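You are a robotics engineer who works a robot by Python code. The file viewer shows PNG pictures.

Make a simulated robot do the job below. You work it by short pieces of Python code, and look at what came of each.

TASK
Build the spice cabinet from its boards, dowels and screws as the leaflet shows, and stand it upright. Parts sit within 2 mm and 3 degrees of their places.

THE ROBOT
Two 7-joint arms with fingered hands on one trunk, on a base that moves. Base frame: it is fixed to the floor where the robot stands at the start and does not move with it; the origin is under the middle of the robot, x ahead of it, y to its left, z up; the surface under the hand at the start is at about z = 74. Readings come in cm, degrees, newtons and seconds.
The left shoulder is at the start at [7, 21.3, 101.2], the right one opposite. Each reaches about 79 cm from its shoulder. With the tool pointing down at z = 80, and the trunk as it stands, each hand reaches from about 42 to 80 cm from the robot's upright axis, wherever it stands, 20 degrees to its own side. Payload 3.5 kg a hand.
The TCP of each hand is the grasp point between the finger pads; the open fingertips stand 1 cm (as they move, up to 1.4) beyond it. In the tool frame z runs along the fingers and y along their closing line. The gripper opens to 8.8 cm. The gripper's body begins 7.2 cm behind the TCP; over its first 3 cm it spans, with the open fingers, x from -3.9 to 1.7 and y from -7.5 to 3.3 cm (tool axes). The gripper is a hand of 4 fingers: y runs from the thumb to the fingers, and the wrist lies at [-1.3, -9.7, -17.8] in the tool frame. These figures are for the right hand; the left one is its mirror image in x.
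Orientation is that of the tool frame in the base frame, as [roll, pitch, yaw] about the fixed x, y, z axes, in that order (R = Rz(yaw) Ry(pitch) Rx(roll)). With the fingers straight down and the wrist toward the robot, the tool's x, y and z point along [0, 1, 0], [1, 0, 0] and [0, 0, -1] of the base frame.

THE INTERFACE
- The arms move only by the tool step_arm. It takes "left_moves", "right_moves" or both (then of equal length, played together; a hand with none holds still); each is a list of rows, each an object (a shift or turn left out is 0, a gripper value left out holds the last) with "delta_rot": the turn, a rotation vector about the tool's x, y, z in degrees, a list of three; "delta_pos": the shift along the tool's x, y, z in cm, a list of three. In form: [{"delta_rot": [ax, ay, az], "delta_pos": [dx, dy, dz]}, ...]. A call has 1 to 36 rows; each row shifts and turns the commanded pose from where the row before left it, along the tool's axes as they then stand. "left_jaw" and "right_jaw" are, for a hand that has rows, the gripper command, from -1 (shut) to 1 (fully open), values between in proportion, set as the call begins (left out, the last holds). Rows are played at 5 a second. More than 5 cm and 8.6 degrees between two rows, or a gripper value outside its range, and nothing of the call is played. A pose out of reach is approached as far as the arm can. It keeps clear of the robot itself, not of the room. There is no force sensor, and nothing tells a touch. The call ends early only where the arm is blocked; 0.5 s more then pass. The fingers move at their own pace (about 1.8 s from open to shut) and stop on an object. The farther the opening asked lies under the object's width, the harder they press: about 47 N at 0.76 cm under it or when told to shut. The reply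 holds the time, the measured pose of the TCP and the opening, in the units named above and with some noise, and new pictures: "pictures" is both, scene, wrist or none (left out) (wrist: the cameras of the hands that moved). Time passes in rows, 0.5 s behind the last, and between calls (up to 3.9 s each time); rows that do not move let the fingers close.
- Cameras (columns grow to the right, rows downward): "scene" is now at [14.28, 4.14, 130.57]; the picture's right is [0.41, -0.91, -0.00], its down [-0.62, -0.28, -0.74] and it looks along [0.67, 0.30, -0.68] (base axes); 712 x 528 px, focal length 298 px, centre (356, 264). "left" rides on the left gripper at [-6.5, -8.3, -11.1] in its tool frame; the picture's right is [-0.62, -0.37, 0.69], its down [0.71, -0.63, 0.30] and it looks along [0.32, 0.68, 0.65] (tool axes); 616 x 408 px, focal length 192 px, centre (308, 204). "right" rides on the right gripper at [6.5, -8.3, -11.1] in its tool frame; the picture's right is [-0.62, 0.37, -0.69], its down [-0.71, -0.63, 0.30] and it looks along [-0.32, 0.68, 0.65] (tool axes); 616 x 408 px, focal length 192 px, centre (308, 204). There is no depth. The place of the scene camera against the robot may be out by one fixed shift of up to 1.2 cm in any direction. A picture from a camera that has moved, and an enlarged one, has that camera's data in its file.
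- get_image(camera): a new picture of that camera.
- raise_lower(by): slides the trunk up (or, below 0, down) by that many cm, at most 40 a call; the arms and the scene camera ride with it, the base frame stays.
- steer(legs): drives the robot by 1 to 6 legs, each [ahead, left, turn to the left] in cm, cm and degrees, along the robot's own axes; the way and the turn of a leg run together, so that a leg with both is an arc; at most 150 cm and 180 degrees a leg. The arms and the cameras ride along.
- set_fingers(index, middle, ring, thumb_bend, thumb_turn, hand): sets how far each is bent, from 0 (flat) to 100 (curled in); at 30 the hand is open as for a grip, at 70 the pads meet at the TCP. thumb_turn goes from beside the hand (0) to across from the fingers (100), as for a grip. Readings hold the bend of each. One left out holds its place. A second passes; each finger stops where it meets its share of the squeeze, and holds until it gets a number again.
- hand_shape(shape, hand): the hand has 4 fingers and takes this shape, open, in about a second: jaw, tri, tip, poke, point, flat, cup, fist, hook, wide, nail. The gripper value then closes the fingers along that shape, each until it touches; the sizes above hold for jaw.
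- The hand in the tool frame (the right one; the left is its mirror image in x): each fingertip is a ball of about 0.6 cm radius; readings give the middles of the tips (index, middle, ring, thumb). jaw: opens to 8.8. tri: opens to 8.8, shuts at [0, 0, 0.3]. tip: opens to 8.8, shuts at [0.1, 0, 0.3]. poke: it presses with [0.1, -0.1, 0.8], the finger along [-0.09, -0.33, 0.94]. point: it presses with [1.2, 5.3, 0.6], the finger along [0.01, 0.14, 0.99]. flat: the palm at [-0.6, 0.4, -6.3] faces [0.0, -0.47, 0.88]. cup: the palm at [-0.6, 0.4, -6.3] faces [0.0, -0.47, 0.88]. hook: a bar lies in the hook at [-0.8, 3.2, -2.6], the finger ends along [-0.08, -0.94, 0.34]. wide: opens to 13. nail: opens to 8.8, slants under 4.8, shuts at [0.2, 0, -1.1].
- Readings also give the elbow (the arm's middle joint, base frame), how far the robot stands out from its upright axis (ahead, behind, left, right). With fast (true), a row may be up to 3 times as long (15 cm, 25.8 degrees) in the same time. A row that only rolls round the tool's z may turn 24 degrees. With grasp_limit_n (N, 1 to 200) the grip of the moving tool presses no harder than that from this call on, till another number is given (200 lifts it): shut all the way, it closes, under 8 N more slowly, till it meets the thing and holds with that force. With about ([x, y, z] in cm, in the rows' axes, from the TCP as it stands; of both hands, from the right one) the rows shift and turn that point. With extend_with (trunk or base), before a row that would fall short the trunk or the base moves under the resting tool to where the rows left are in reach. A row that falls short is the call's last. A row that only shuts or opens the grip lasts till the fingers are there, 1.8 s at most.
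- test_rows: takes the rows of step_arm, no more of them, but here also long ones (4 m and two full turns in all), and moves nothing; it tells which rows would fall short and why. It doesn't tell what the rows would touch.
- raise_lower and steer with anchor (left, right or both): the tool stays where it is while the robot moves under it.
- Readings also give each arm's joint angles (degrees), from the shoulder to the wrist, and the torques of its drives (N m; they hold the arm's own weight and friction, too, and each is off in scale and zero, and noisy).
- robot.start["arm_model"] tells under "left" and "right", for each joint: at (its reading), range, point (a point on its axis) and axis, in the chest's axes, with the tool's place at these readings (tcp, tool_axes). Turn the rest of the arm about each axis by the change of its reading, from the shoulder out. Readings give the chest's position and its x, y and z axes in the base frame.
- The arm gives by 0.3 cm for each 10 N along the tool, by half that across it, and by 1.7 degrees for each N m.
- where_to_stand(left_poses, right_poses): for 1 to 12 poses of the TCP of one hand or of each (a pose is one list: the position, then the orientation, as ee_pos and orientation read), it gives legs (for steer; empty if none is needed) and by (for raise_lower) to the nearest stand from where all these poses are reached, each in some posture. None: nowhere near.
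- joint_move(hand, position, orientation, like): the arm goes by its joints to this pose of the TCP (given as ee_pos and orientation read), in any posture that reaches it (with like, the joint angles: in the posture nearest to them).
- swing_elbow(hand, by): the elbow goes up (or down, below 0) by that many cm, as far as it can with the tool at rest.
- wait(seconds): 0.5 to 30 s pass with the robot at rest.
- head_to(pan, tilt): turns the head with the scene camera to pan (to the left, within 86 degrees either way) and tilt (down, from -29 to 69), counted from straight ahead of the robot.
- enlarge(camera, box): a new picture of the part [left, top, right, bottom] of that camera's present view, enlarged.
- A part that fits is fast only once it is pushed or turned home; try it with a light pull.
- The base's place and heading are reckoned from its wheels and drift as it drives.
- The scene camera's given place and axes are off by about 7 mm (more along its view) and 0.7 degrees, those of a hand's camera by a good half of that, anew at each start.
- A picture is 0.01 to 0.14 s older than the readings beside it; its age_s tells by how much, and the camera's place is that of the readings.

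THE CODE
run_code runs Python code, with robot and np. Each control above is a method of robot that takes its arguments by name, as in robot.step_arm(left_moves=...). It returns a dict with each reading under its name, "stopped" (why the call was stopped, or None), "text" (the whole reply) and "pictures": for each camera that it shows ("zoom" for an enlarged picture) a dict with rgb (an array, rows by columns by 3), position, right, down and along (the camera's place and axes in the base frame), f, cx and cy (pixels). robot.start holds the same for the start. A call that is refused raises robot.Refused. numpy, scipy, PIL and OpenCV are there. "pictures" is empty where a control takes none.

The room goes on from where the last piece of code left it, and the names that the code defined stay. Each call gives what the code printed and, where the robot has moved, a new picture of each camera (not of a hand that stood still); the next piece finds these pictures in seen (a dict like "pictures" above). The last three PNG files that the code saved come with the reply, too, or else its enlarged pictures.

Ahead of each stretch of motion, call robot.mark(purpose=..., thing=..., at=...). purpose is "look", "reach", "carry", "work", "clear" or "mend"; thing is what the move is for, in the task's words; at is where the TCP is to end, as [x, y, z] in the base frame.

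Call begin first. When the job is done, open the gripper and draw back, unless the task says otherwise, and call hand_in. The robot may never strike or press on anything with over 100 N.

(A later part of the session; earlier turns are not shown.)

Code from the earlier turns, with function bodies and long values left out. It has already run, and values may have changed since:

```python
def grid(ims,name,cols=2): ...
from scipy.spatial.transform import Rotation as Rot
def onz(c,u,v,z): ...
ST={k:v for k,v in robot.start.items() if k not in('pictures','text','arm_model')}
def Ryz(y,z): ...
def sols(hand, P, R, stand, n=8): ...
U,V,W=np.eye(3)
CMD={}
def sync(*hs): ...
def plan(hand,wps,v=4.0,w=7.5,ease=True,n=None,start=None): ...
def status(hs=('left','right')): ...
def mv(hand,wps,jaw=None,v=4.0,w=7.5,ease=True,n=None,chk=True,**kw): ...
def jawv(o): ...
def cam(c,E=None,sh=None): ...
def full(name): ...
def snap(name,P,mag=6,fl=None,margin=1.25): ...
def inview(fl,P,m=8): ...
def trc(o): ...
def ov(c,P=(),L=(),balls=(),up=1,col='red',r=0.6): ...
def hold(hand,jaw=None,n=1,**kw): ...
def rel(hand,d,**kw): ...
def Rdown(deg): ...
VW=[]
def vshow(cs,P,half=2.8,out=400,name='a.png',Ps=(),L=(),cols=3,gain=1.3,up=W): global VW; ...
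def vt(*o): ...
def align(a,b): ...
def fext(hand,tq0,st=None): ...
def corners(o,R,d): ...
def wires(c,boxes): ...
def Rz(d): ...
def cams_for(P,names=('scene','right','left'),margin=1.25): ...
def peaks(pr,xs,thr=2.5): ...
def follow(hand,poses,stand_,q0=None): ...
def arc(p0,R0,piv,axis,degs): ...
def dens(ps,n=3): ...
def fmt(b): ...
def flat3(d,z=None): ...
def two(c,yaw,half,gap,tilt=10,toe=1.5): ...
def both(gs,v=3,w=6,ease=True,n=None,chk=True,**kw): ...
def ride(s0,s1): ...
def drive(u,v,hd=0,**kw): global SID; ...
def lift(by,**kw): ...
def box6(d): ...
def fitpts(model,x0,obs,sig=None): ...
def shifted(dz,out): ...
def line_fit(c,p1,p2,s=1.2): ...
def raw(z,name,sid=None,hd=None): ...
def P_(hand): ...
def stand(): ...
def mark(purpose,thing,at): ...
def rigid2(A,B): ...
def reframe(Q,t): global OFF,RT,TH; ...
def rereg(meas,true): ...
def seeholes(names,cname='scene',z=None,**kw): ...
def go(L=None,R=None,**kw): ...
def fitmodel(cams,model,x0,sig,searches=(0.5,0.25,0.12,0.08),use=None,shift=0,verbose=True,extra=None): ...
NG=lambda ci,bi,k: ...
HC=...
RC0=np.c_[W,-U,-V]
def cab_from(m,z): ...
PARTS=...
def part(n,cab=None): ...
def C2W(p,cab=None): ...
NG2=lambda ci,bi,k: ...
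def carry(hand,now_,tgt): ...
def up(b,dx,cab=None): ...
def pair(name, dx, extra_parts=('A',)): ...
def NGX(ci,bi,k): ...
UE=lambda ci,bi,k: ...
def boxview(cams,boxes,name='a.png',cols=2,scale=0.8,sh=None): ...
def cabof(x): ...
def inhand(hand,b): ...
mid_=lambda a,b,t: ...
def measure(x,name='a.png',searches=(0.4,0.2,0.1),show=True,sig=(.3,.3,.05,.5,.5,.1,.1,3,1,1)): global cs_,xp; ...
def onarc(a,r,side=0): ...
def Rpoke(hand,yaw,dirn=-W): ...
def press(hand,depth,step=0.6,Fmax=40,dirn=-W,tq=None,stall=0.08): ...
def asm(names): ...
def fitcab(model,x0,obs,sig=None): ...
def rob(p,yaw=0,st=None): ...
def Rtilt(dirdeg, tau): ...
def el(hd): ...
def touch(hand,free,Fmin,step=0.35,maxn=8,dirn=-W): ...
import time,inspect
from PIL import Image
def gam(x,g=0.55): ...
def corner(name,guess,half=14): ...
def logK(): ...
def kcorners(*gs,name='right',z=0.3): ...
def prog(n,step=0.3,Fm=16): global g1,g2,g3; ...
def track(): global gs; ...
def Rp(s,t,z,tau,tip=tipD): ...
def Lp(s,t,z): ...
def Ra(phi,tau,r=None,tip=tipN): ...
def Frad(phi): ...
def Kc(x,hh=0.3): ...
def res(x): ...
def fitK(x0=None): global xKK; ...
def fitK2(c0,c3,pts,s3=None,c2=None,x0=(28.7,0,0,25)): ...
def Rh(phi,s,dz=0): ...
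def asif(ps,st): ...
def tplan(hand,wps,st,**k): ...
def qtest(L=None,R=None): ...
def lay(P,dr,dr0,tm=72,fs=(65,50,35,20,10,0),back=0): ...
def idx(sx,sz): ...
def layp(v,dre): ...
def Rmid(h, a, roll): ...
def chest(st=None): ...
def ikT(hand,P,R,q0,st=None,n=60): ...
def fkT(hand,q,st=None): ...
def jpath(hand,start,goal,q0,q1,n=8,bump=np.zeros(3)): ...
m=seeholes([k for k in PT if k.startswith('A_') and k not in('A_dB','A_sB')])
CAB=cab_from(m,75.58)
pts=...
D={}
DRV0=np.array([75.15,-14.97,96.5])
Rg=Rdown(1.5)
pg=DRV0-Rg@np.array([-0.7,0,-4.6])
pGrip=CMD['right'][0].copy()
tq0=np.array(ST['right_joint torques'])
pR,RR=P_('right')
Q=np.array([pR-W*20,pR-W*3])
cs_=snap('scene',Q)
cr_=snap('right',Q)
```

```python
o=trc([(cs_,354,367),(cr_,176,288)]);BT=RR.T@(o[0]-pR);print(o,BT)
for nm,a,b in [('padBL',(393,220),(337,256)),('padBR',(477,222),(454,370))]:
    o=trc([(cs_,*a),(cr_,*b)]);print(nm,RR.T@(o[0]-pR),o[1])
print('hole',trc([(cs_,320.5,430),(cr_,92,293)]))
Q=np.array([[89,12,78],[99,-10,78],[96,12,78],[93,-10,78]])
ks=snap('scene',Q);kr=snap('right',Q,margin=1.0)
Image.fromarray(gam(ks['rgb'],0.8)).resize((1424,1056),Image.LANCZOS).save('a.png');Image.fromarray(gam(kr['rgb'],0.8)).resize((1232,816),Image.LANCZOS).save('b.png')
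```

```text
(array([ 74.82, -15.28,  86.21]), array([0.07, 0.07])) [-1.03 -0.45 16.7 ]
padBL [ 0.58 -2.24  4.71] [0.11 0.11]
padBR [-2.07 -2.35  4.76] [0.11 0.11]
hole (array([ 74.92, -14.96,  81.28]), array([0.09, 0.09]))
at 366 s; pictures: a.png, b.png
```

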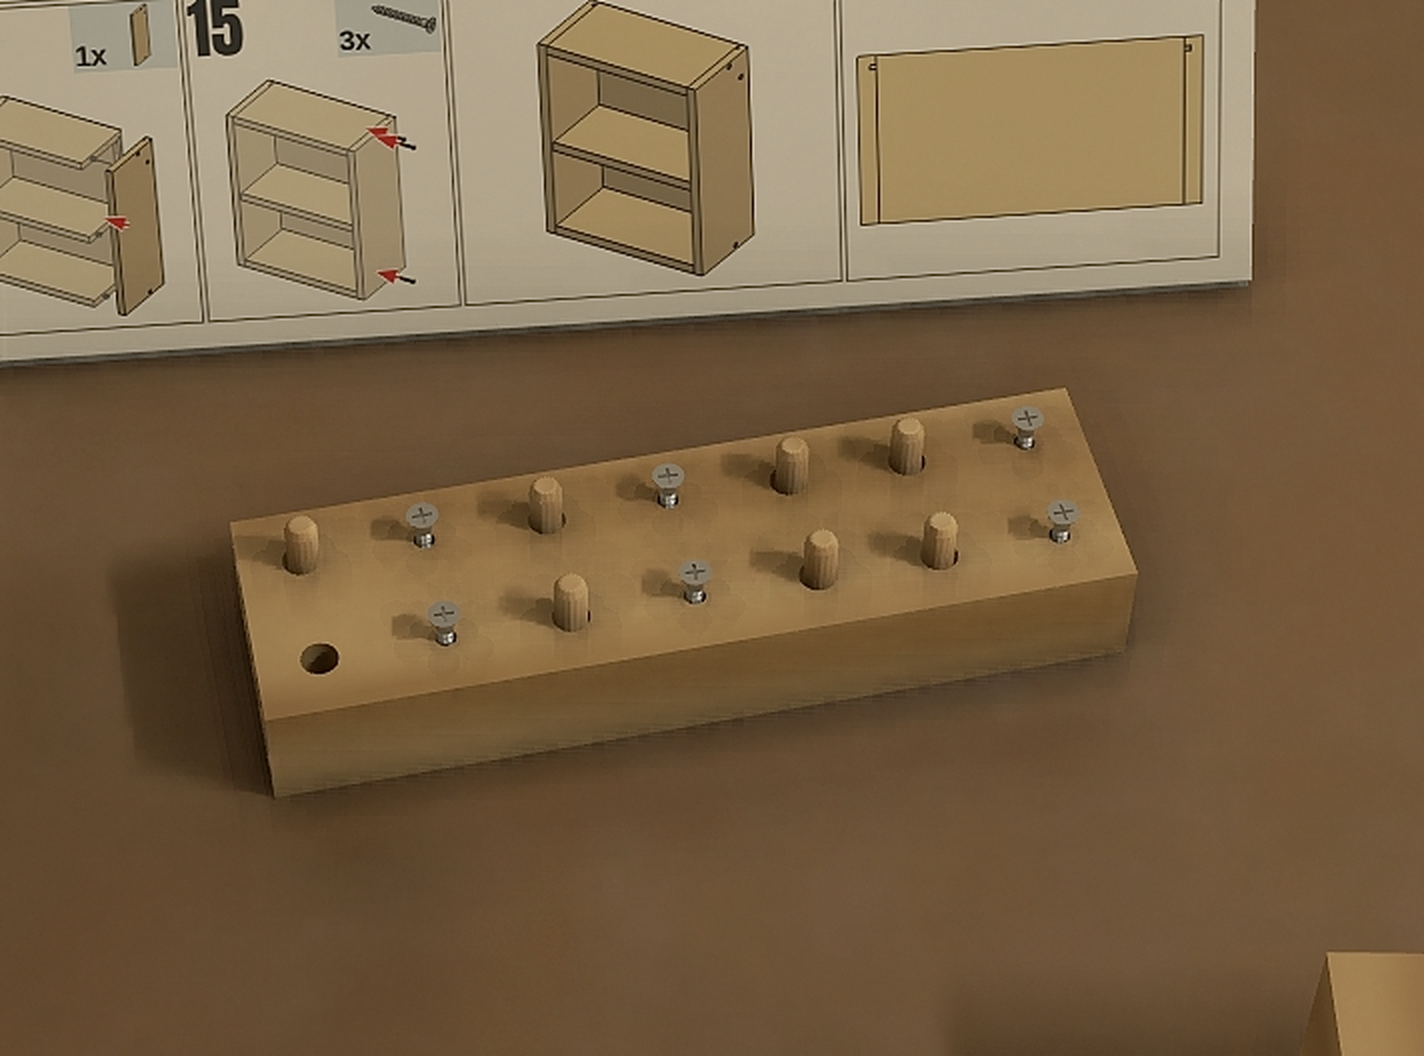

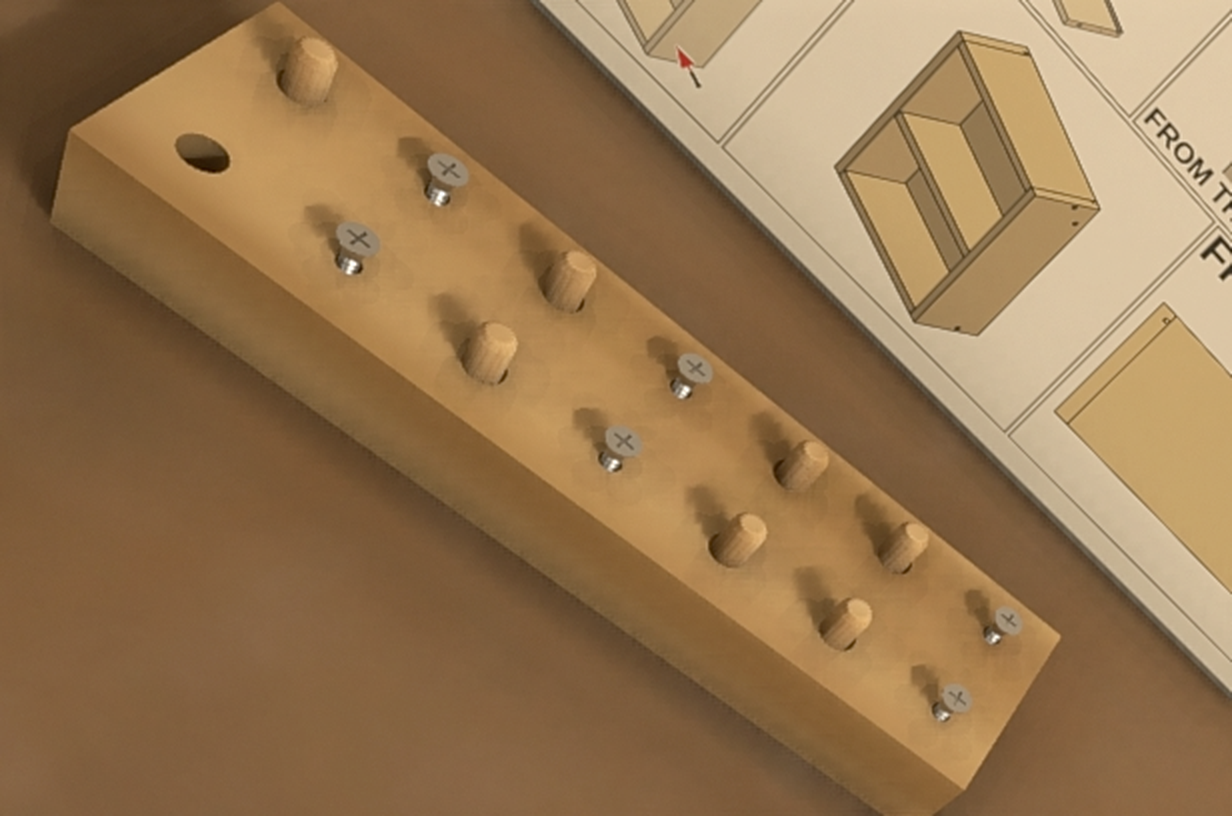

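```python
S2={'n1':((443,613),(358,239)),'f1':((422,516),(448,169)),'n3':((695,572),(623,441)),'f3':((667,475),(694,368)),'n6':((1063,512),(956,698)),'f6':((1027,418),(1008,621))}
SC={}
for k,(a,b) in S2.items():
    o=trc([(ks,*(np.array(a)/2-.25)),(kr,*(np.array(b)/2-.25))]);SC[k]=o[0];print(k,o)
BA=np.array([-1.03+0.75,-0.45+0.35,12.0]);BA/=np.linalg.norm(BA)   # driver axis in the tool frame
def Rbit(R,dirn): return align(R@BA,np.array(dirn,float))@R
Rs_=Rbit(Rdown(5),-W);tg=SC['n1']+W*1.5
mark('reach','screw',SC['n1']-Rs_@BT)
mv('right',[(np.array([84,-5,101.5]),Rs_),tg-Rs_@BT+W*1.0,tg-Rs_@BT],v=3.5)
def bitview(P,half=2.0,names=('scene','right','left'),**k):
    global CS
    CS=[snap(n,np.array([P-W*half,P+W*half,P+V*half,P-V*half])) for n in names if inview(full(n),P,0)]
    vshow(CS,P,half=half,out=450,**k)
bitview(SC['n1']+W*0.7)
```

```text
n1 (array([90.69,  7.43, 78.49]), array([0.05, 0.05]))
f1 (array([93.57,  8.09, 78.53]), array([0.03, 0.03]))
n3 (array([91.85,  1.58, 78.71]), array([0.03, 0.03]))
f3 (array([94.81,  2.27, 78.64]), array([0.06, 0.06]))
n6 (array([93.35, -7.07, 79.27]), array([0.04, 0.04]))
f6 (array([96.5 , -6.42, 78.96]), array([0.06, 0.06]))
right at [90.92  8.05 96.87] dev [-0.02 -0.04  0.16] rot [0.2 0.1 0. ] open 2.73 q [110, -9, 59, 54, 54, -3, -24]
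at 369 s; pictures: scene, right, a.png
```

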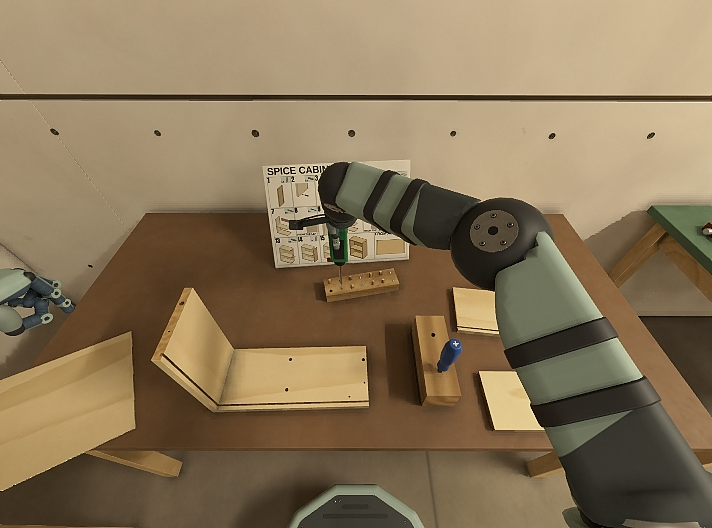

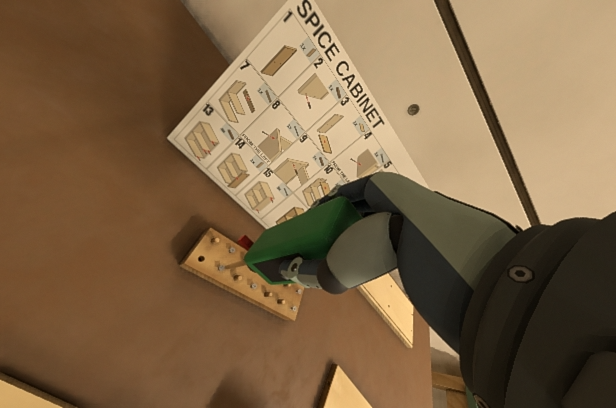

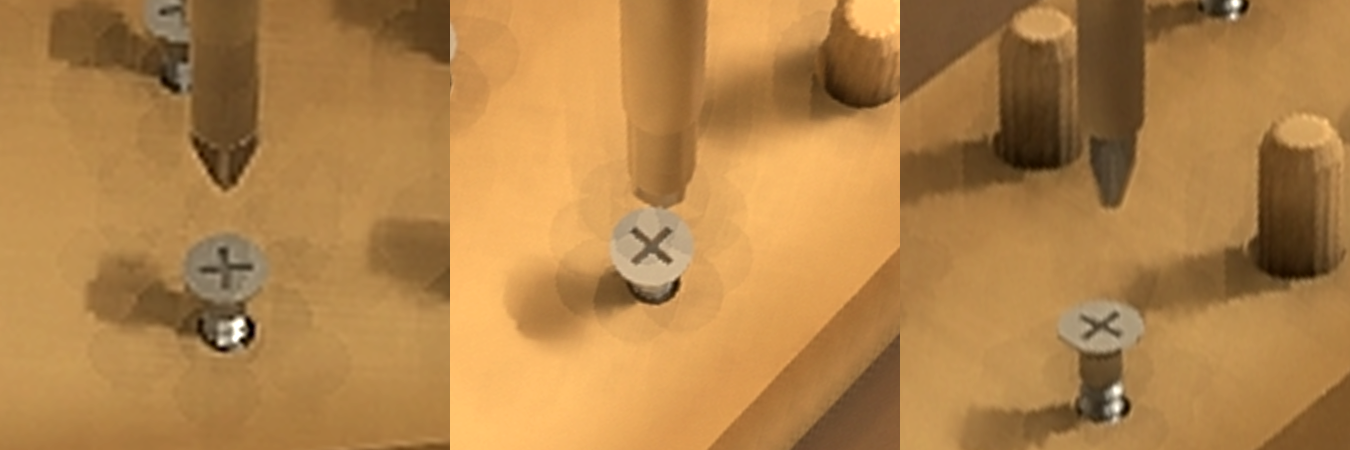

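```python
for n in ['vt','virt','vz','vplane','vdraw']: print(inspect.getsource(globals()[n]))
a=vt((225,189),(657,200),(1110,207));b=vt((226,268),(652,246),(1101,325));print(a,b)
```

```text
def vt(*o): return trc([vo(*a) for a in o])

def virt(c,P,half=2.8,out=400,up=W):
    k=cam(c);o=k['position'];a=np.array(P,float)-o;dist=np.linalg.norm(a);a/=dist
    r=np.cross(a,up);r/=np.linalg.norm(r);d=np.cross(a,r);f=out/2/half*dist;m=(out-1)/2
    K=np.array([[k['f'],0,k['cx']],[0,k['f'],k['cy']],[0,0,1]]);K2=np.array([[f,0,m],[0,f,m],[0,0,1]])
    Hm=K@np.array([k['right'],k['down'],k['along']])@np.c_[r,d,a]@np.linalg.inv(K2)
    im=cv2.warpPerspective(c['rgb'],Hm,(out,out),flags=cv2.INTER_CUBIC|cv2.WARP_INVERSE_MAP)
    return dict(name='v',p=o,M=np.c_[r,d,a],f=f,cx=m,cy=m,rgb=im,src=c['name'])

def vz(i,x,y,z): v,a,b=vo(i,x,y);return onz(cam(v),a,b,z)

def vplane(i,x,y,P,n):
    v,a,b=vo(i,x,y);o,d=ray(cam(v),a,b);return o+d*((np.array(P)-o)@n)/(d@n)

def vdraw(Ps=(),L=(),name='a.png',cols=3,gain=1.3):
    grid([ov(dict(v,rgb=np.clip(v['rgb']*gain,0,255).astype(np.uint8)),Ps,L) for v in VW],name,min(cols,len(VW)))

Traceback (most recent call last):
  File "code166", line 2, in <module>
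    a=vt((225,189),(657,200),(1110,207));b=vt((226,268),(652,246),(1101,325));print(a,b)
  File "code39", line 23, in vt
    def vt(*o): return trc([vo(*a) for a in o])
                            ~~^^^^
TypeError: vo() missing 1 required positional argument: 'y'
at 369 s; pictures: none, as the robot has not moved
```

```python
def vix(x,y):
    for i,v in enumerate(VW):
        n=v['rgb'].shape[0]
        if 0<=x-v['off'][0]<n and 0<=y-v['off'][1]<n: return i
def rel3(P,*pairs):
    # returns vector from first to second point
    A=[];b=[]
    for p1,p2 in pairs:
        v=VW[vix(*p1)];s=v['f']/np.linalg.norm(P-v['p'])
        A+=[v['M'][:,0],v['M'][:,1]];b+=list((np.array(p2,float)-p1)/s)
    A=np.array(A);b=np.array(b);d=np.linalg.lstsq(A,b,rcond=None)[0];print('rel',d,'res',(A@d-b).round(2));return d
def abs3(*ps):
    o=vt(*[(vix(*p),*p) for p in ps]);print('abs',o);return o[0]
d=rel3(SC['n1'],((225,189),(226,268)),((657,200),(652,246)),((1110,207),(1101,325)))
a=abs3((225,189),(657,200),(1110,207));pR,RR=P_('right');print(RR.T@(a-pR))
```

```text
rel [ 0.1   0.01 -1.33] res [-0.01  0.03 -0.02 -0.02  0.01 -0.01]
abs (array([90.93,  7.45, 79.31]), array([0.05, 0.01, 0.06]))
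[-1.07 -0.16 17.54]
at 369 s; pictures: none, as the robot has not moved
```

```python
tq0=np.array(ST['right_joint torques'])
rel('right',[0.1,0.01,-1.3],v=0.7,quiet=True);print(fext('right',tq0),P_('right')[0]);tq0=np.array(ST['right_joint torques'])
rel('right',[0,0,-0.3],n=1,quiet=True);print(fext('right',tq0),P_('right')[0])
bitview(SC['n1']+W*0.0)
```

```text
[-0.86 -0.96  1.26] [91.13  7.97 95.44]
[-0.72  0.22  1.36] [91.04  7.9  95.22]
at 370 s; pictures: scene, right, a.png
```

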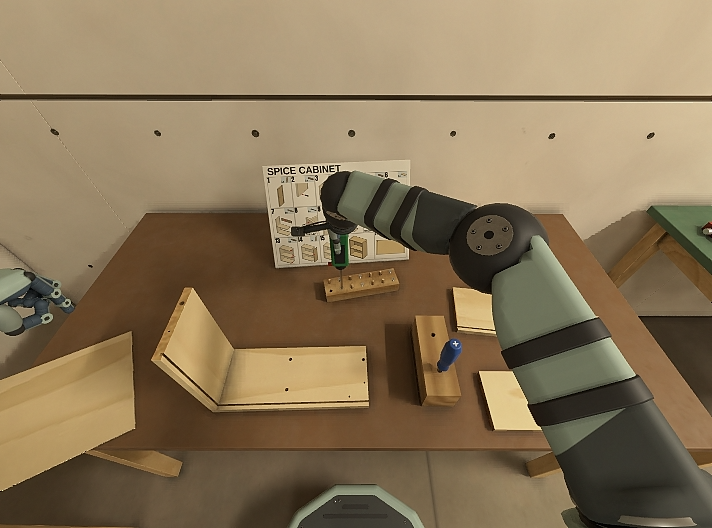

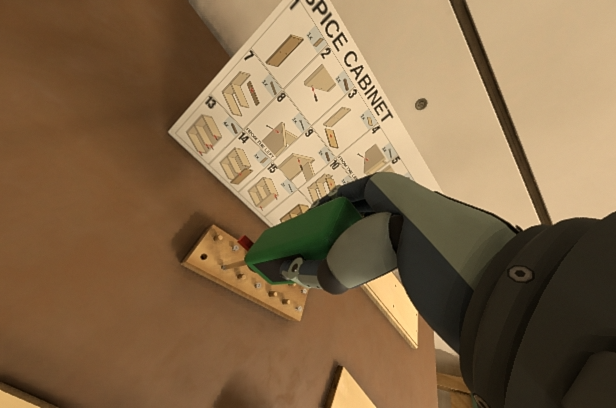

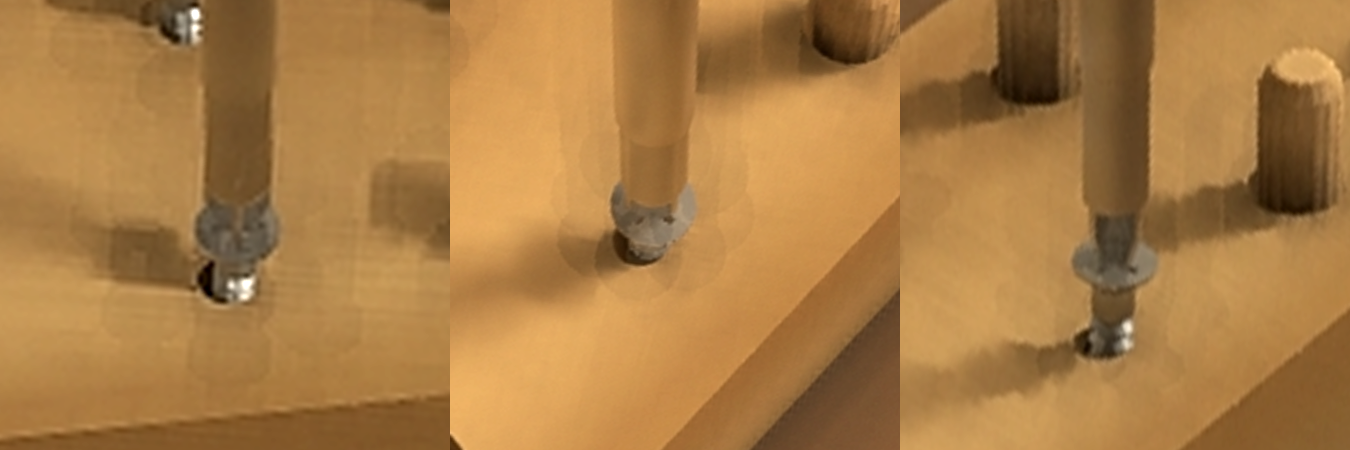

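```python
mark('carry','screw',CMD['right'][0]+W*5)
rel('right',[0,0.06,1.5],v=0.6,quiet=True)
bitview(SC['n1']+W*0.3)
```

```text
at 371 s; pictures: scene, right, a.png
```

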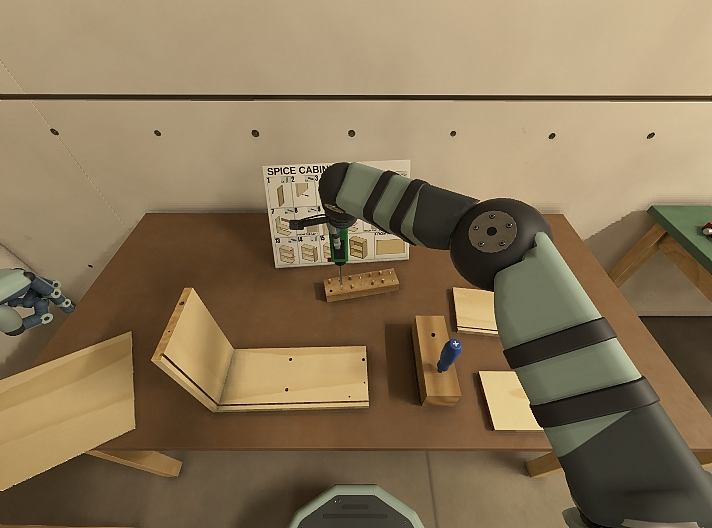

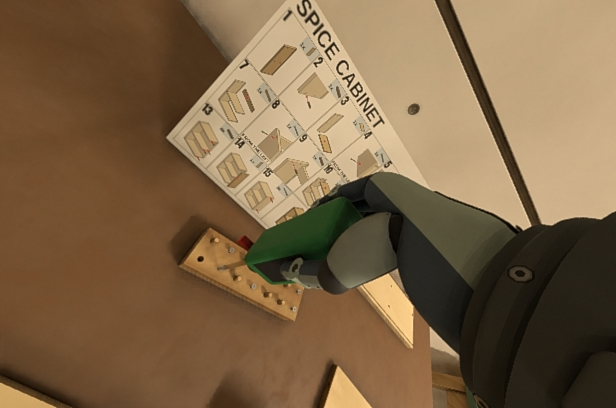

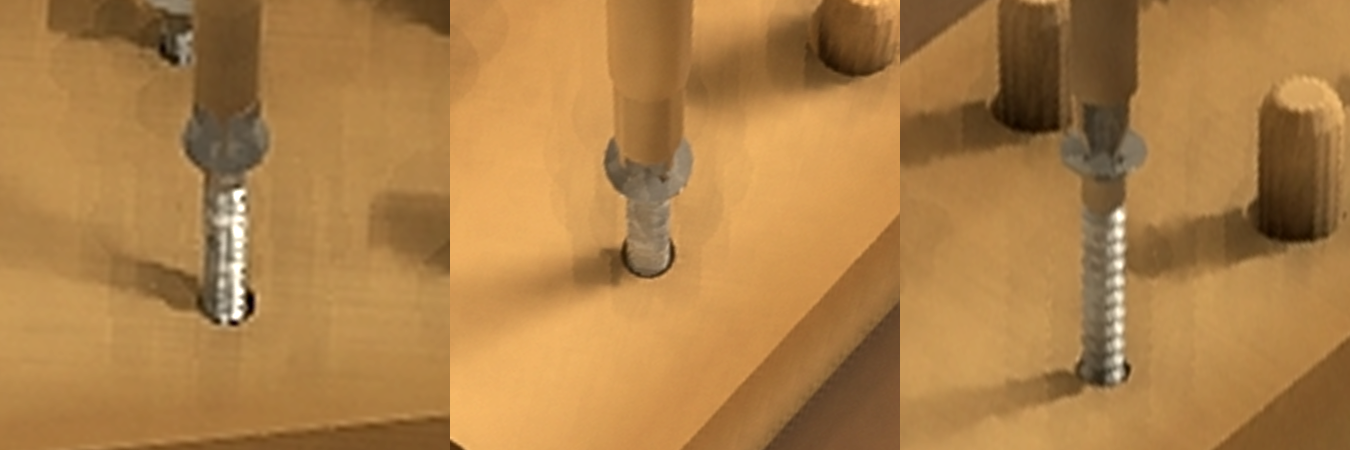

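```python
rel('right',[0,0,4.0],v=1.2,quiet=True)
bitview(SC['n1']+W*3.2,half=3)
```

```text
at 373 s; pictures: scene, right, a.png
```

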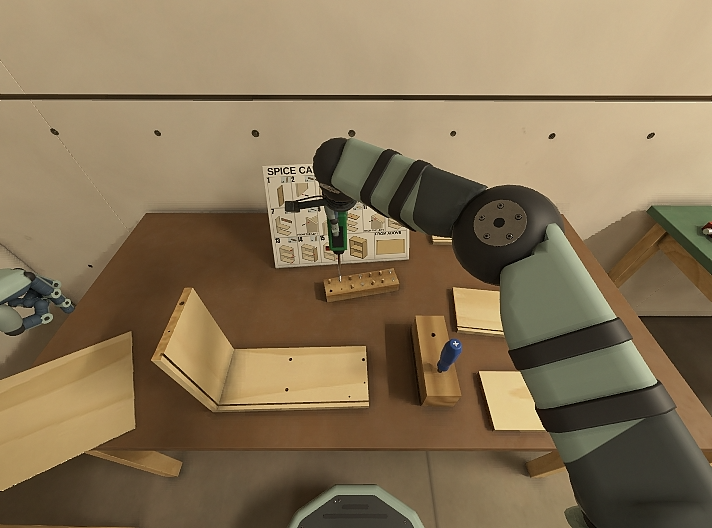

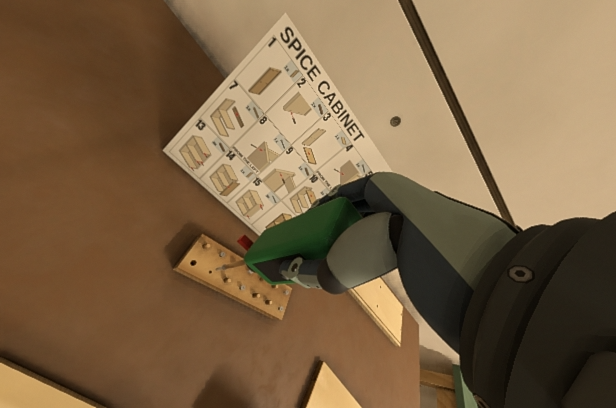

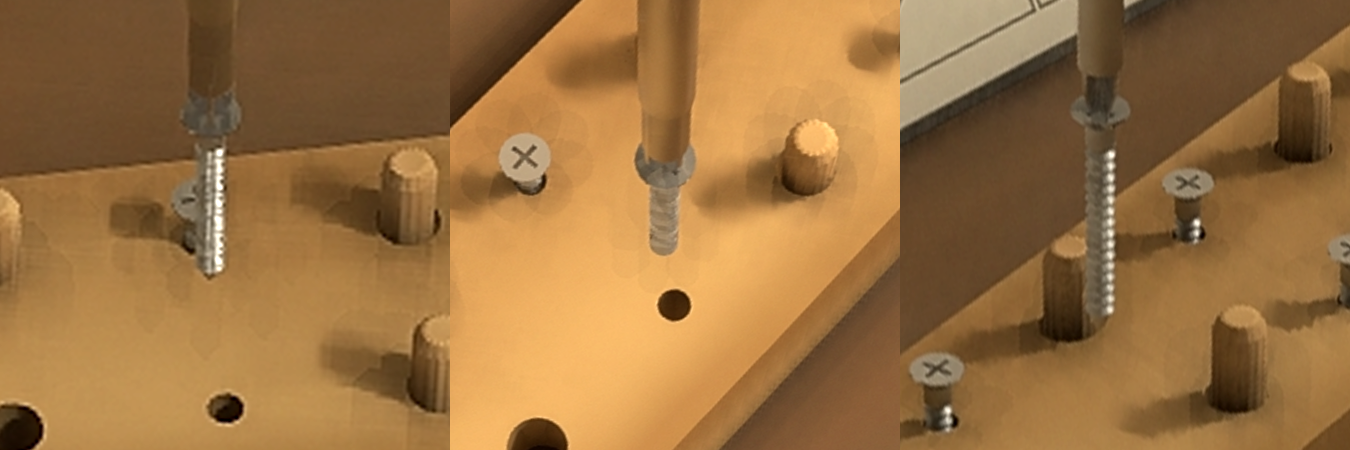

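```python
pR,RR=P_('right')
hd_=abs3((211,114),(665,163),(1100,112));tp_=abs3((210,280),(664,248),(1101,327))
print(RR.T@(hd_-pR),RR.T@(tp_-pR),np.linalg.norm(hd_-tp_),rel3(hd_,((211,114),(210,280)),((1100,112),(1101,327))))
t0_=time.time();resu=[]
for roll in (-90,-45,0,45,90,180):
  Ru=Ryz(Rz(roll)@U,W)
  for cz in (62,75,88):
    for (du,dv) in ((42,-10),(50,-10),(58,-10),(45,10)):
        s=sols('right',np.array([du,dv,54.]),Ru,(0,0,0,cz),n=3)
        if s: resu.append((s[0][0],roll,cz,du,dv,s[0][1].tolist(),s[0][2].tolist()))
for roll in (-90,-45,0,45,90,180):
    for x in sorted([r for r in resu if r[1]==roll],reverse=True)[:4]: print(x)
print(time.time()-t0_)
```

```text
abs (array([90.96,  7.57, 83.49]), array([0.12, 0.15, 0.1 ]))
abs (array([90.99,  7.56, 80.01]), array([0.11, 0.15, 0.07]))
rel [-0.05  0.01 -3.37] res [-0.   -0.02  0.01  0.01]
[-1.02 -0.36 17.33] [-1.12 -0.35 20.8 ] 3.4785384702223903 [-0.05  0.01 -3.37]
(10, -45, 62, 42, -10, [10.0, -10.0, 137.0, 88.0, -74.0, -52.0, -19.0], [14.0, -14.0, 34.0])
(17, 0, 62, 42, -10, [14.0, 18.0, 117.0, 105.0, -67.0, -32.0, 5.0], [15.0, -28.0, 34.0])
(15, 0, 62, 50, -10, [25.0, 13.0, 120.0, 86.0, -69.0, -28.0, 18.0], [21.0, -25.0, 36.0])
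(13, 0, 75, 42, -10, [4.0, 1.0, 134.0, 71.0, -70.0, -59.0, 29.0], [11.0, -20.0, 46.0])
(12, 0, 62, 58, -10, [37.0, 3.0, 121.0, 58.0, -72.0, -29.0, 35.0], [26.0, -21.0, 39.0])
(24, 45, 62, 45, 10, [32.0, 1.0, 103.0, 79.0, -54.0, -35.0, 36.0], [23.0, -19.0, 37.0])
(21, 45, 62, 42, -10, [28.0, 38.0, 102.0, 107.0, -63.0, -35.0, 48.0], [19.0, -37.0, 40.0])
(7, 45, 75, 58, -10, [53.0, -10.0, -19.0, 12.0, 26.0, 108.0, -129.0], [28.0, -17.0, 55.0])
(2, 45, 88, 42, -10, [20.0, 2.0, 145.0, 21.0, 9.0, -108.0, 8.0], [19.0, -21.0, 61.0])
(15, 90, 75, 42, -10, [17.0, 22.0, 132.0, 68.0, -23.0, -91.0, 74.0], [17.0, -31.0, 49.0])
(12, 90, 75, 50, -10, [33.0, 13.0, 135.0, 41.0, -3.0, -101.0, 62.0], [24.0, -26.0, 52.0])
(9, 90, 62, 58, -10, [45.0, 11.0, 138.0, 44.0, -24.0, -88.0, 92.0], [29.0, -25.0, 43.0])
25.254623413085938
at 373 s; pictures: none, as the robot has not moved
```

```python
def cabyaw(y): return Rz(y)@RC0
def cab_about(cab,q,target,yaw):
    R=cabyaw(yaw);return (np.array([target[0],target[1],cab[0][2]])-R@np.array([0,q[1],q[2]]),R)
cab1=cab_about(CAB,HC['A_sB'],(51.8,35.0),24)
def Lpin(cab,sg,pitch,X=8.0,Y=9.8):
    o,R=cab;f=-R[:,1];a=np.radians(pitch)
    return (o+R@[X,Y,0.75],Ryz(-sg*R[:,2],f*np.cos(a)-W*np.sin(a)))
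t0_=time.time();resu=[]
for st in [(5,15,20),(5,25,10),(5,35,0),(8,12,30),(0,25,10)]:
  for cz in (62,70):
    best=[]
    for sg in (1,-1):
        for pitch in (-10,15):
            b=follow('left',dens([Lpin(CAB,sg,pitch),Lpin(cab1,sg,pitch)],2),st+(cz,))
            if b: best.append((b[0],sg,pitch,b[2].astype(int).tolist(),b[4].astype(int).tolist()))
    rb=[]
    for roll in (20,45):
        s=sols('right',np.array([51.8,35,53.]),Ryz(Rz(roll+st[2])@U,W),st+(cz,),n=3)
        if s: rb.append((s[0][0],roll,s[0][1].astype(int).tolist()))
    print(st,cz,sorted(best,reverse=True)[:2],sorted(rb,reverse=True)[:1])
print(time.time()-t0_)
```

```text
(5, 15, 20) 62 [(np.float64(5.5), -1, -10, [155, 38, 67, 123, 25, 33, -127], [10, 56, 84]), (np.float64(-0.8), -1, 15, [159, 33, 71, 108, 39, 2, -109], [9, 54, 86])] [(30, 45, [31, 7, 116, 76, -46, -42, 44])]
(5, 15, 20) 70 [(np.float64(11.6), -1, -10, [150, 37, 57, 132, 12, 47, -135], [12, 57, 91]), (np.float64(5.9), -1, 15, [156, 35, 66, 121, 34, 15, -106], [10, 55, 93])] [(10, 20, [23, -13, 132, 47, -56, -60, 34])]
(5, 25, 10) 62 [(np.float64(12.2), -1, -10, [152, 27, 85, 124, 61, 39, -103], [19, 60, 86]), (np.float64(6.1), -1, 15, [156, 26, 86, 109, 61, 8, -98], [18, 59, 87])] [(22, 45, [35, 13, 101, 81, -62, -34, 49])]
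(5, 25, 10) 70 [(np.float64(20.3), -1, 15, [149, 27, 86, 123, 64, 21, -89], [21, 60, 94]), (np.float64(9.9), -1, -10, [151, 20, 75, 134, 67, 52, -84], [21, 57, 95])] [(16, 20, [20, -7, 123, 57, -63, -53, 35])]
(5, 35, 0) 62 [(np.float64(10.1), -1, 15, [160, 14, 85, 103, 71, 8, -87], [22, 60, 90]), (np.float64(8.7), -1, -10, [160, 10, 80, 117, 75, 35, -83], [22, 59, 90])] [(25, 45, [33, 17, 103, 87, -59, -35, 46])]
(5, 35, 0) 70 [(np.float64(12.6), -1, 15, [157, 12, 81, 118, 71, 17, -72], [24, 60, 97]), (np.float64(5.4), -1, -10, [164, -2, 69, 128, 79, 40, -56], [21, 52, 98])] [(20, 20, [19, -2, 120, 64, -64, -51, 35])]
(8, 12, 30) 62 [(np.float64(10.8), -1, -10, [155, 35, 63, 121, 11, 29, -131], [7, 52, 85]), (np.float64(4.1), -1, 15, [159, 31, 68, 107, 27, -2, -110], [6, 50, 87])] [(20, 20, [29, 9, 111, 81, -64, -31, 29])]
(8, 12, 30) 70 [(np.float64(13.5), -1, -10, [151, 33, 52, 130, -5, 42, -142], [9, 53, 92]), (np.float64(11.2), -1, 15, [155, 33, 64, 120, 23, 12, -111], [7, 52, 93])] [(19, 20, [22, -2, 123, 58, -65, -51, 40])]
(0, 25, 10) 62 [(np.float64(21.4), -1, -10, [147, 26, 79, 115, 48, 41, -116], [17, 60, 85]), (np.float64(3.2), -1, 15, [158, 21, 72, 101, 48, 7, -101], [13, 57, 88])] [(31, 45, [34, 8, 115, 71, -51, -42, 51])]
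(0, 25, 10) 70 [(np.float64(15.3), -1, -10, [148, 21, 66, 125, 43, 54, -106], [18, 58, 94]), (np.float64(12.0), -1, 15, [152, 23, 71, 114, 48, 20, -95], [15, 58, 95])] [(11, 20, [25, -12, 135, 45, -54, -62, 36])]
39.24961972236633
at 373 s; pictures: none, as the robot has not moved
```

```python
ST_T=np.array([-1.12,-0.35,20.8]);BT=np.array([-1.04,-0.3,17.5])
def abox(lo,hi): return (np.array(lo,float),np.eye(3),np.array(hi,float)-lo)
OBS={'table':abox([53.1,-73.8,70],[128,80.5,74.08]),'block':abox([61,-18.5,74],[79.5,-11,81.5]),'blue':abox([64.3,-17,81],[68,-13,94]),
     'leaf':abox([101,-15,74],[115,29,104]),'rack':abox([88,-10,74],[99,12,78.8]),'bench':abox([-70,77,66],[46,150,71])}
BUILT=['A','bottom']
print(PARTS)
def bdist(P,b):
    o,R,d=b;q=(P-o)@R;return np.linalg.norm(np.maximum(np.maximum(-q,q-d),0),axis=-1)
def body(hand,p,R,Ps,extra=()):
    sx=1 if hand=='right' else -1
    T=[([0,0,0],1,'tcp'),([-1*sx,0,-5],4.2,'hand'),([-1.1*sx,-2.5,-9],4.5,'palm'),([-1.2*sx,-6,-13],4.5,'palm2'),([-1.3*sx,-9.7,-17.8],5,'wrist'),([6.5*sx,-8.3,-11.1],2.3,'cam')]+list(extra)
    P=[p+R@np.array(t[0],float) for t in T];r=[t[1] for t in T];n=[t[2] for t in T]
    if Ps is not None:
        for f in (0,.33,.66): P.append(Ps[3]*(1-f)+Ps[5]*f);r.append(6.5 if f==0 else 5);n.append('elbow' if f==0 else 'fore')
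        P.append((Ps[3]+Ps[1])/2);r.append(6.5);n.append('upper')
    return np.array(P),np.array(r),n
DRVX=[([-0.75,-0.3,4],3,'drv'),([-0.9,-0.3,10],0.5,'shaft'),([-1,-0.3,15],0.4,'shaft'),([-1.1,-0.35,20.8],0.3,'screw')]
def clear(hand,poses,st=None,q0=None,extra=(),cab=None,skip=(),top=4,obs=None):
    st=st or stand();q=np.array(ST[hand+'_joint angles']) if q0 is None else q0;ob=dict(OBS);ob.update({n:part(n,cab) for n in BUILT});ob.update(obs or {});best={};em=0
    for i,(p,R) in enumerate(poses):
        q,e=ikT(hand,p,R,q,st,n=15);em=max(em,e);P,r,n=body(hand,p,R,fkT(hand,q,st)[2],extra)
        for k,b in ob.items():
            if k in skip: continue
            d=bdist(P,b)-r;j=d.argmin()
            if k not in best or d[j]<best[k][0]: best[k]=(round(float(d[j]),1),k,n[j],i)
    print(hand,'ikerr %.1f'%em,sorted(best.values())[:top],'q',q.round().astype(int).tolist());return q
def rideposes(ps,s0,s1,n=8):
    out=[]
    for t in np.linspace(0,1,n):
        s=np.array(s0)*(1-t)+np.array(s1)*t;Q=Rz(s[2]-s0[2]+1e-9);out.append(((np.array([s[0],s[1],s[3]])+Q@(ps[0]-np.array([s0[0],s0[1],s0[3]])),Q@ps[1]),tuple(s)))
    return out
def clear_ride(hand,pose,q,s0,s1,extra=(),cab=None,skip=(),obs=None):
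    ob=dict(OBS);ob.update({n:part(n,cab) for n in BUILT});ob.update(obs or {});best={}
    for i,((p,R),s) in enumerate(rideposes(pose,s0,s1,14)):
        P,r,n=body(hand,p,R,fkT(hand,q,s)[2],extra)
        for k,b in ob.items():
            if k in skip: continue
            d=bdist(P,b)-r;j=d.argmin()
            if k not in best or d[j]<best[k][0]: best[k]=(round(float(d[j]),1),k,n[j],i)
    print(hand,'ride',sorted(best.values())[:4])
```

```text
{'A': ((-1.5, 0, 0), (1.5, 14, 34)), 'bot': ((0, 0, 0), (25, 14, 1.5)), 'shelf': ((0, 0, 15.02), (25, 12.3, 1.5)), 'top': ((0, 0, 32.5), (25, 14, 1.5)), 'rail': ((0, 11.18, 27.4), (25, 1.5, 4.9)), 'back': ((-0.55, 12.85, 0.95), (26.1, 0.3, 32.1)), 'B': ((25, 0, 0), (1.5, 14, 34))}
at 373 s; pictures: none, as the robot has not moved
```

```python
BUILT=['A','bot']
stS=(2,25,10,65);s0=stand();stH=stS[:3]+(s0[3],)
BA=(ST_T-np.array([-0.75,-0.3,4.7]));BA/=np.linalg.norm(BA);print(BA)
Ru=Rbit(Ryz(Rz(50)@U,W),W)
hole1=cab1[0]+cab1[1]@[-1.5,9,0.75];print(hole1)
pre=(hole1+np.array([-6,-1,-3.5])-Ru@ST_T,Ru);print(pre[0])
qpre,e=ikT('right',*pre,[34,8,115,71,-51,-42,51],stS);print(qpre.round(),e)
qfin,e=ikT('right',hole1-Ru@BT,Ru,qpre,stS);print(qfin.round(),e)
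qR=np.array(ST['right_joint angles'])
goal=asif([pre],stS)[0]
jp=jpath('right',CMD['right'],goal,qR,qpre,n=10)
for a,b in jp: print(a.round(),(a+b@ST_T).round(),b[:,2].round(2),b[:,1].round(2))
```

```text
[-0.02 -0.    1.  ]
[51.8  35.   74.08]
[46.48 33.81 49.76]
[ 22.   9. 110.  76. -59. -46.  44.] 1.3012201543595713e-08
[ 35.  10. 107.  76. -60. -33.  48.] 1.7851203452593669e-06
[87. 16. 95.] [82. 21. 75.] [-0.2   0.31 -0.93] [ 0.97  0.17 -0.15]
[81. 22. 92.] [73. 33. 76.] [-0.4   0.55 -0.73] [ 0.92  0.28 -0.29]
[77. 27. 92.] [65. 41. 82.] [-0.54  0.72 -0.44] [ 0.83  0.39 -0.39]
[73. 30. 94.] [60. 46. 91.] [-0.6   0.8  -0.09] [ 0.74  0.51 -0.44]
[71. 30. 97.] [ 59.  46. 102.] [-0.57  0.78  0.26] [ 0.65  0.62 -0.44]
[ 71.  28. 100.] [ 61.  43. 111.] [-0.46  0.69  0.56] [ 0.6   0.7  -0.38]
[ 72.  24. 102.] [ 64.  36. 118.] [-0.31  0.54  0.78] [ 0.58  0.76 -0.29]
[ 73.  18. 103.] [ 68.  26. 122.] [-0.17  0.35  0.92] [ 0.61  0.77 -0.18]
[ 73.  12. 102.] [ 71.  15. 122.] [-0.05  0.16  0.99] [ 0.68  0.73 -0.08]
[ 72.   4. 100.] [ 71.   4. 121.] [ 0.02 -0.02  1.  ] [ 0.76  0.65 -0.  ]
at 373 s; pictures: none, as the robot has not moved
```

```python
p,R=CMD['right'];s0=stand()
g1=(np.array([s0[0]+44,s0[1]-8,107.]),Rbit(Rdown(0),-W))
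Rw=plan('right',[p+np.array([-4,-2,3.5]),g1],v=3.5)
q1=clear('right',Rw,extra=DRVX);clear_ride('right',g1,q1,s0,stH,DRVX)
clear_ride('left',CMD['left'],np.array(ST['left_joint angles']),s0,stH)
mark('carry','screw',[46.5,33.8,50])
go(R=Rw);drive(*stS[:3]);sync();status()
```

```text
right ikerr 0.0 [(2.1, 'rack', 'screw', 0), (6.6, 'block', 'screw', 8), (6.8, 'table', 'screw', 0), (7.0, 'blue', 'shaft', 8)] q [146, 23, 63, 126, 64, -3, 11]
right ride [(6.6, 'block', 'screw', 0), (7.0, 'blue', 'shaft', 0), (10.3, 'A', 'screw', 5), (11.8, 'table', 'screw', 9)]
left ride [(11.8, 'bot', 'tcp', 0), (33.0, 'table', 'tcp', 4), (33.1, 'A', 'tcp', 0), (36.3, 'bench', 'tcp', 13)]
right at [ 70.44  -5.55 107.1 ] dev [-0.   -0.22  0.1 ] rot [0.1 0.2 0. ] open 2.73 q [144, 25, 66, 127, 67, -3, 11]
stand [  2.16  24.82   9.91 115.18] None
left at [ 32.13  72.03 107.92] dev [0. 0. 0.] rot [0. 0. 0.] open 0.02 q [164, 16, -73, 126, -70, -11, -51]
right at [ 46.56  23.71 107.29] dev [0. 0. 0.] rot [0. 0. 0.] open 2.72 q [144, 25, 66, 127, 67, -3, 11]
at 378 s; pictures: scene, right, left
```

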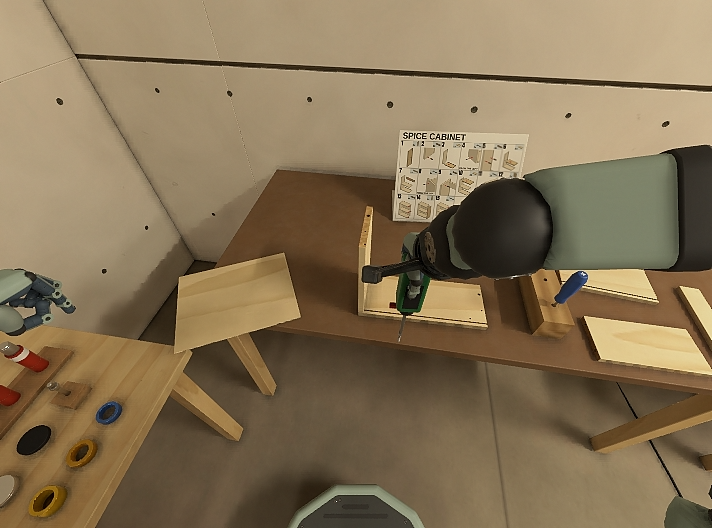

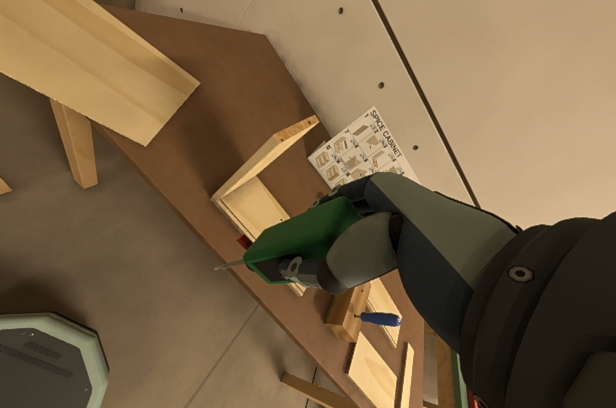

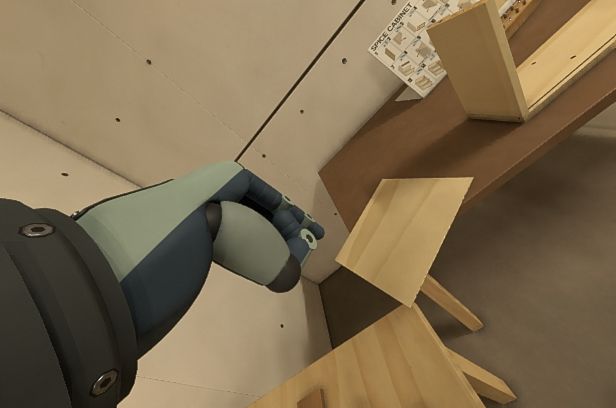

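```python
def refit(names=None,cab=None,sig=(1,1,0.05,0.2,0.2,2),searches=(1.0,0.5,0.25,0.12),cn=('scene','right','left'),show=True,use=None):
    global FC
    names=names or BUILT;cab=cab or CAB;m=asm(names);m.R0=cab[1]
    P=np.vstack([corners(*part(n,cab)) for n in names]);FC=cams_for(P,cn)
    x=fitmodel(FC,m,np.r_[cab[0],0,0,0],sig,searches,use=use);c=(x[:3],Rot.from_rotvec(np.radians(x[3:6])).as_matrix()@cab[1])
    print('yaw %.2f'%np.degrees(np.arctan2(-c[1][1,1],-c[1][0,1])))
    if show: showcab(c,names)
    return c
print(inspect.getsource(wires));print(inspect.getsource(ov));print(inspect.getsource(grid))
def showcab(c,names,name='a.png'):
    L=[]
    for n in names: L+=wires(*part(n,c))
    grid([ov(k,(),L) for k in FC],name,2)
c=refit()
```

```text
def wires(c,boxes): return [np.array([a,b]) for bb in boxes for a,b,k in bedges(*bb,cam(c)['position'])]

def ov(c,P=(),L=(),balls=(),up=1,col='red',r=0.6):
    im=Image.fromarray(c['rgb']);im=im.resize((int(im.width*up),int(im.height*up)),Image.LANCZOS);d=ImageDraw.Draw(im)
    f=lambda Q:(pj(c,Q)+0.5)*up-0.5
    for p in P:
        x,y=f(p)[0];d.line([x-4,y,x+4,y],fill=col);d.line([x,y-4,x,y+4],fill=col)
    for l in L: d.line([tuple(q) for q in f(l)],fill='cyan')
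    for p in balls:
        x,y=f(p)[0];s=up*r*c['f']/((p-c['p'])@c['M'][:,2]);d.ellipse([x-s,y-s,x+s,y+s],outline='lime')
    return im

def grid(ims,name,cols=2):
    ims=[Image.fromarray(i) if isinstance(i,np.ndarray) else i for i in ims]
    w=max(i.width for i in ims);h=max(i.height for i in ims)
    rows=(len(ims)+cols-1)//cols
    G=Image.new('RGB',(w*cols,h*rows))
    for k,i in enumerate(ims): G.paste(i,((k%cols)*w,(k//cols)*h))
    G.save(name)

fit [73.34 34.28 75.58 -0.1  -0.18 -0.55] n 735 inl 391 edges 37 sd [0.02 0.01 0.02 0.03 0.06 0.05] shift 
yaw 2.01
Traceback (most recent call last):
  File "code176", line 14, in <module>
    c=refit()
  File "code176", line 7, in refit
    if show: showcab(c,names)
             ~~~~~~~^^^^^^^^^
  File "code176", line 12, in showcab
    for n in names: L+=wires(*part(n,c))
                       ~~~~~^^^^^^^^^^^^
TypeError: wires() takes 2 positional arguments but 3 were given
at 378 s; pictures: 989_zoom.png, 991_zoom.png, 993_zoom.png
```

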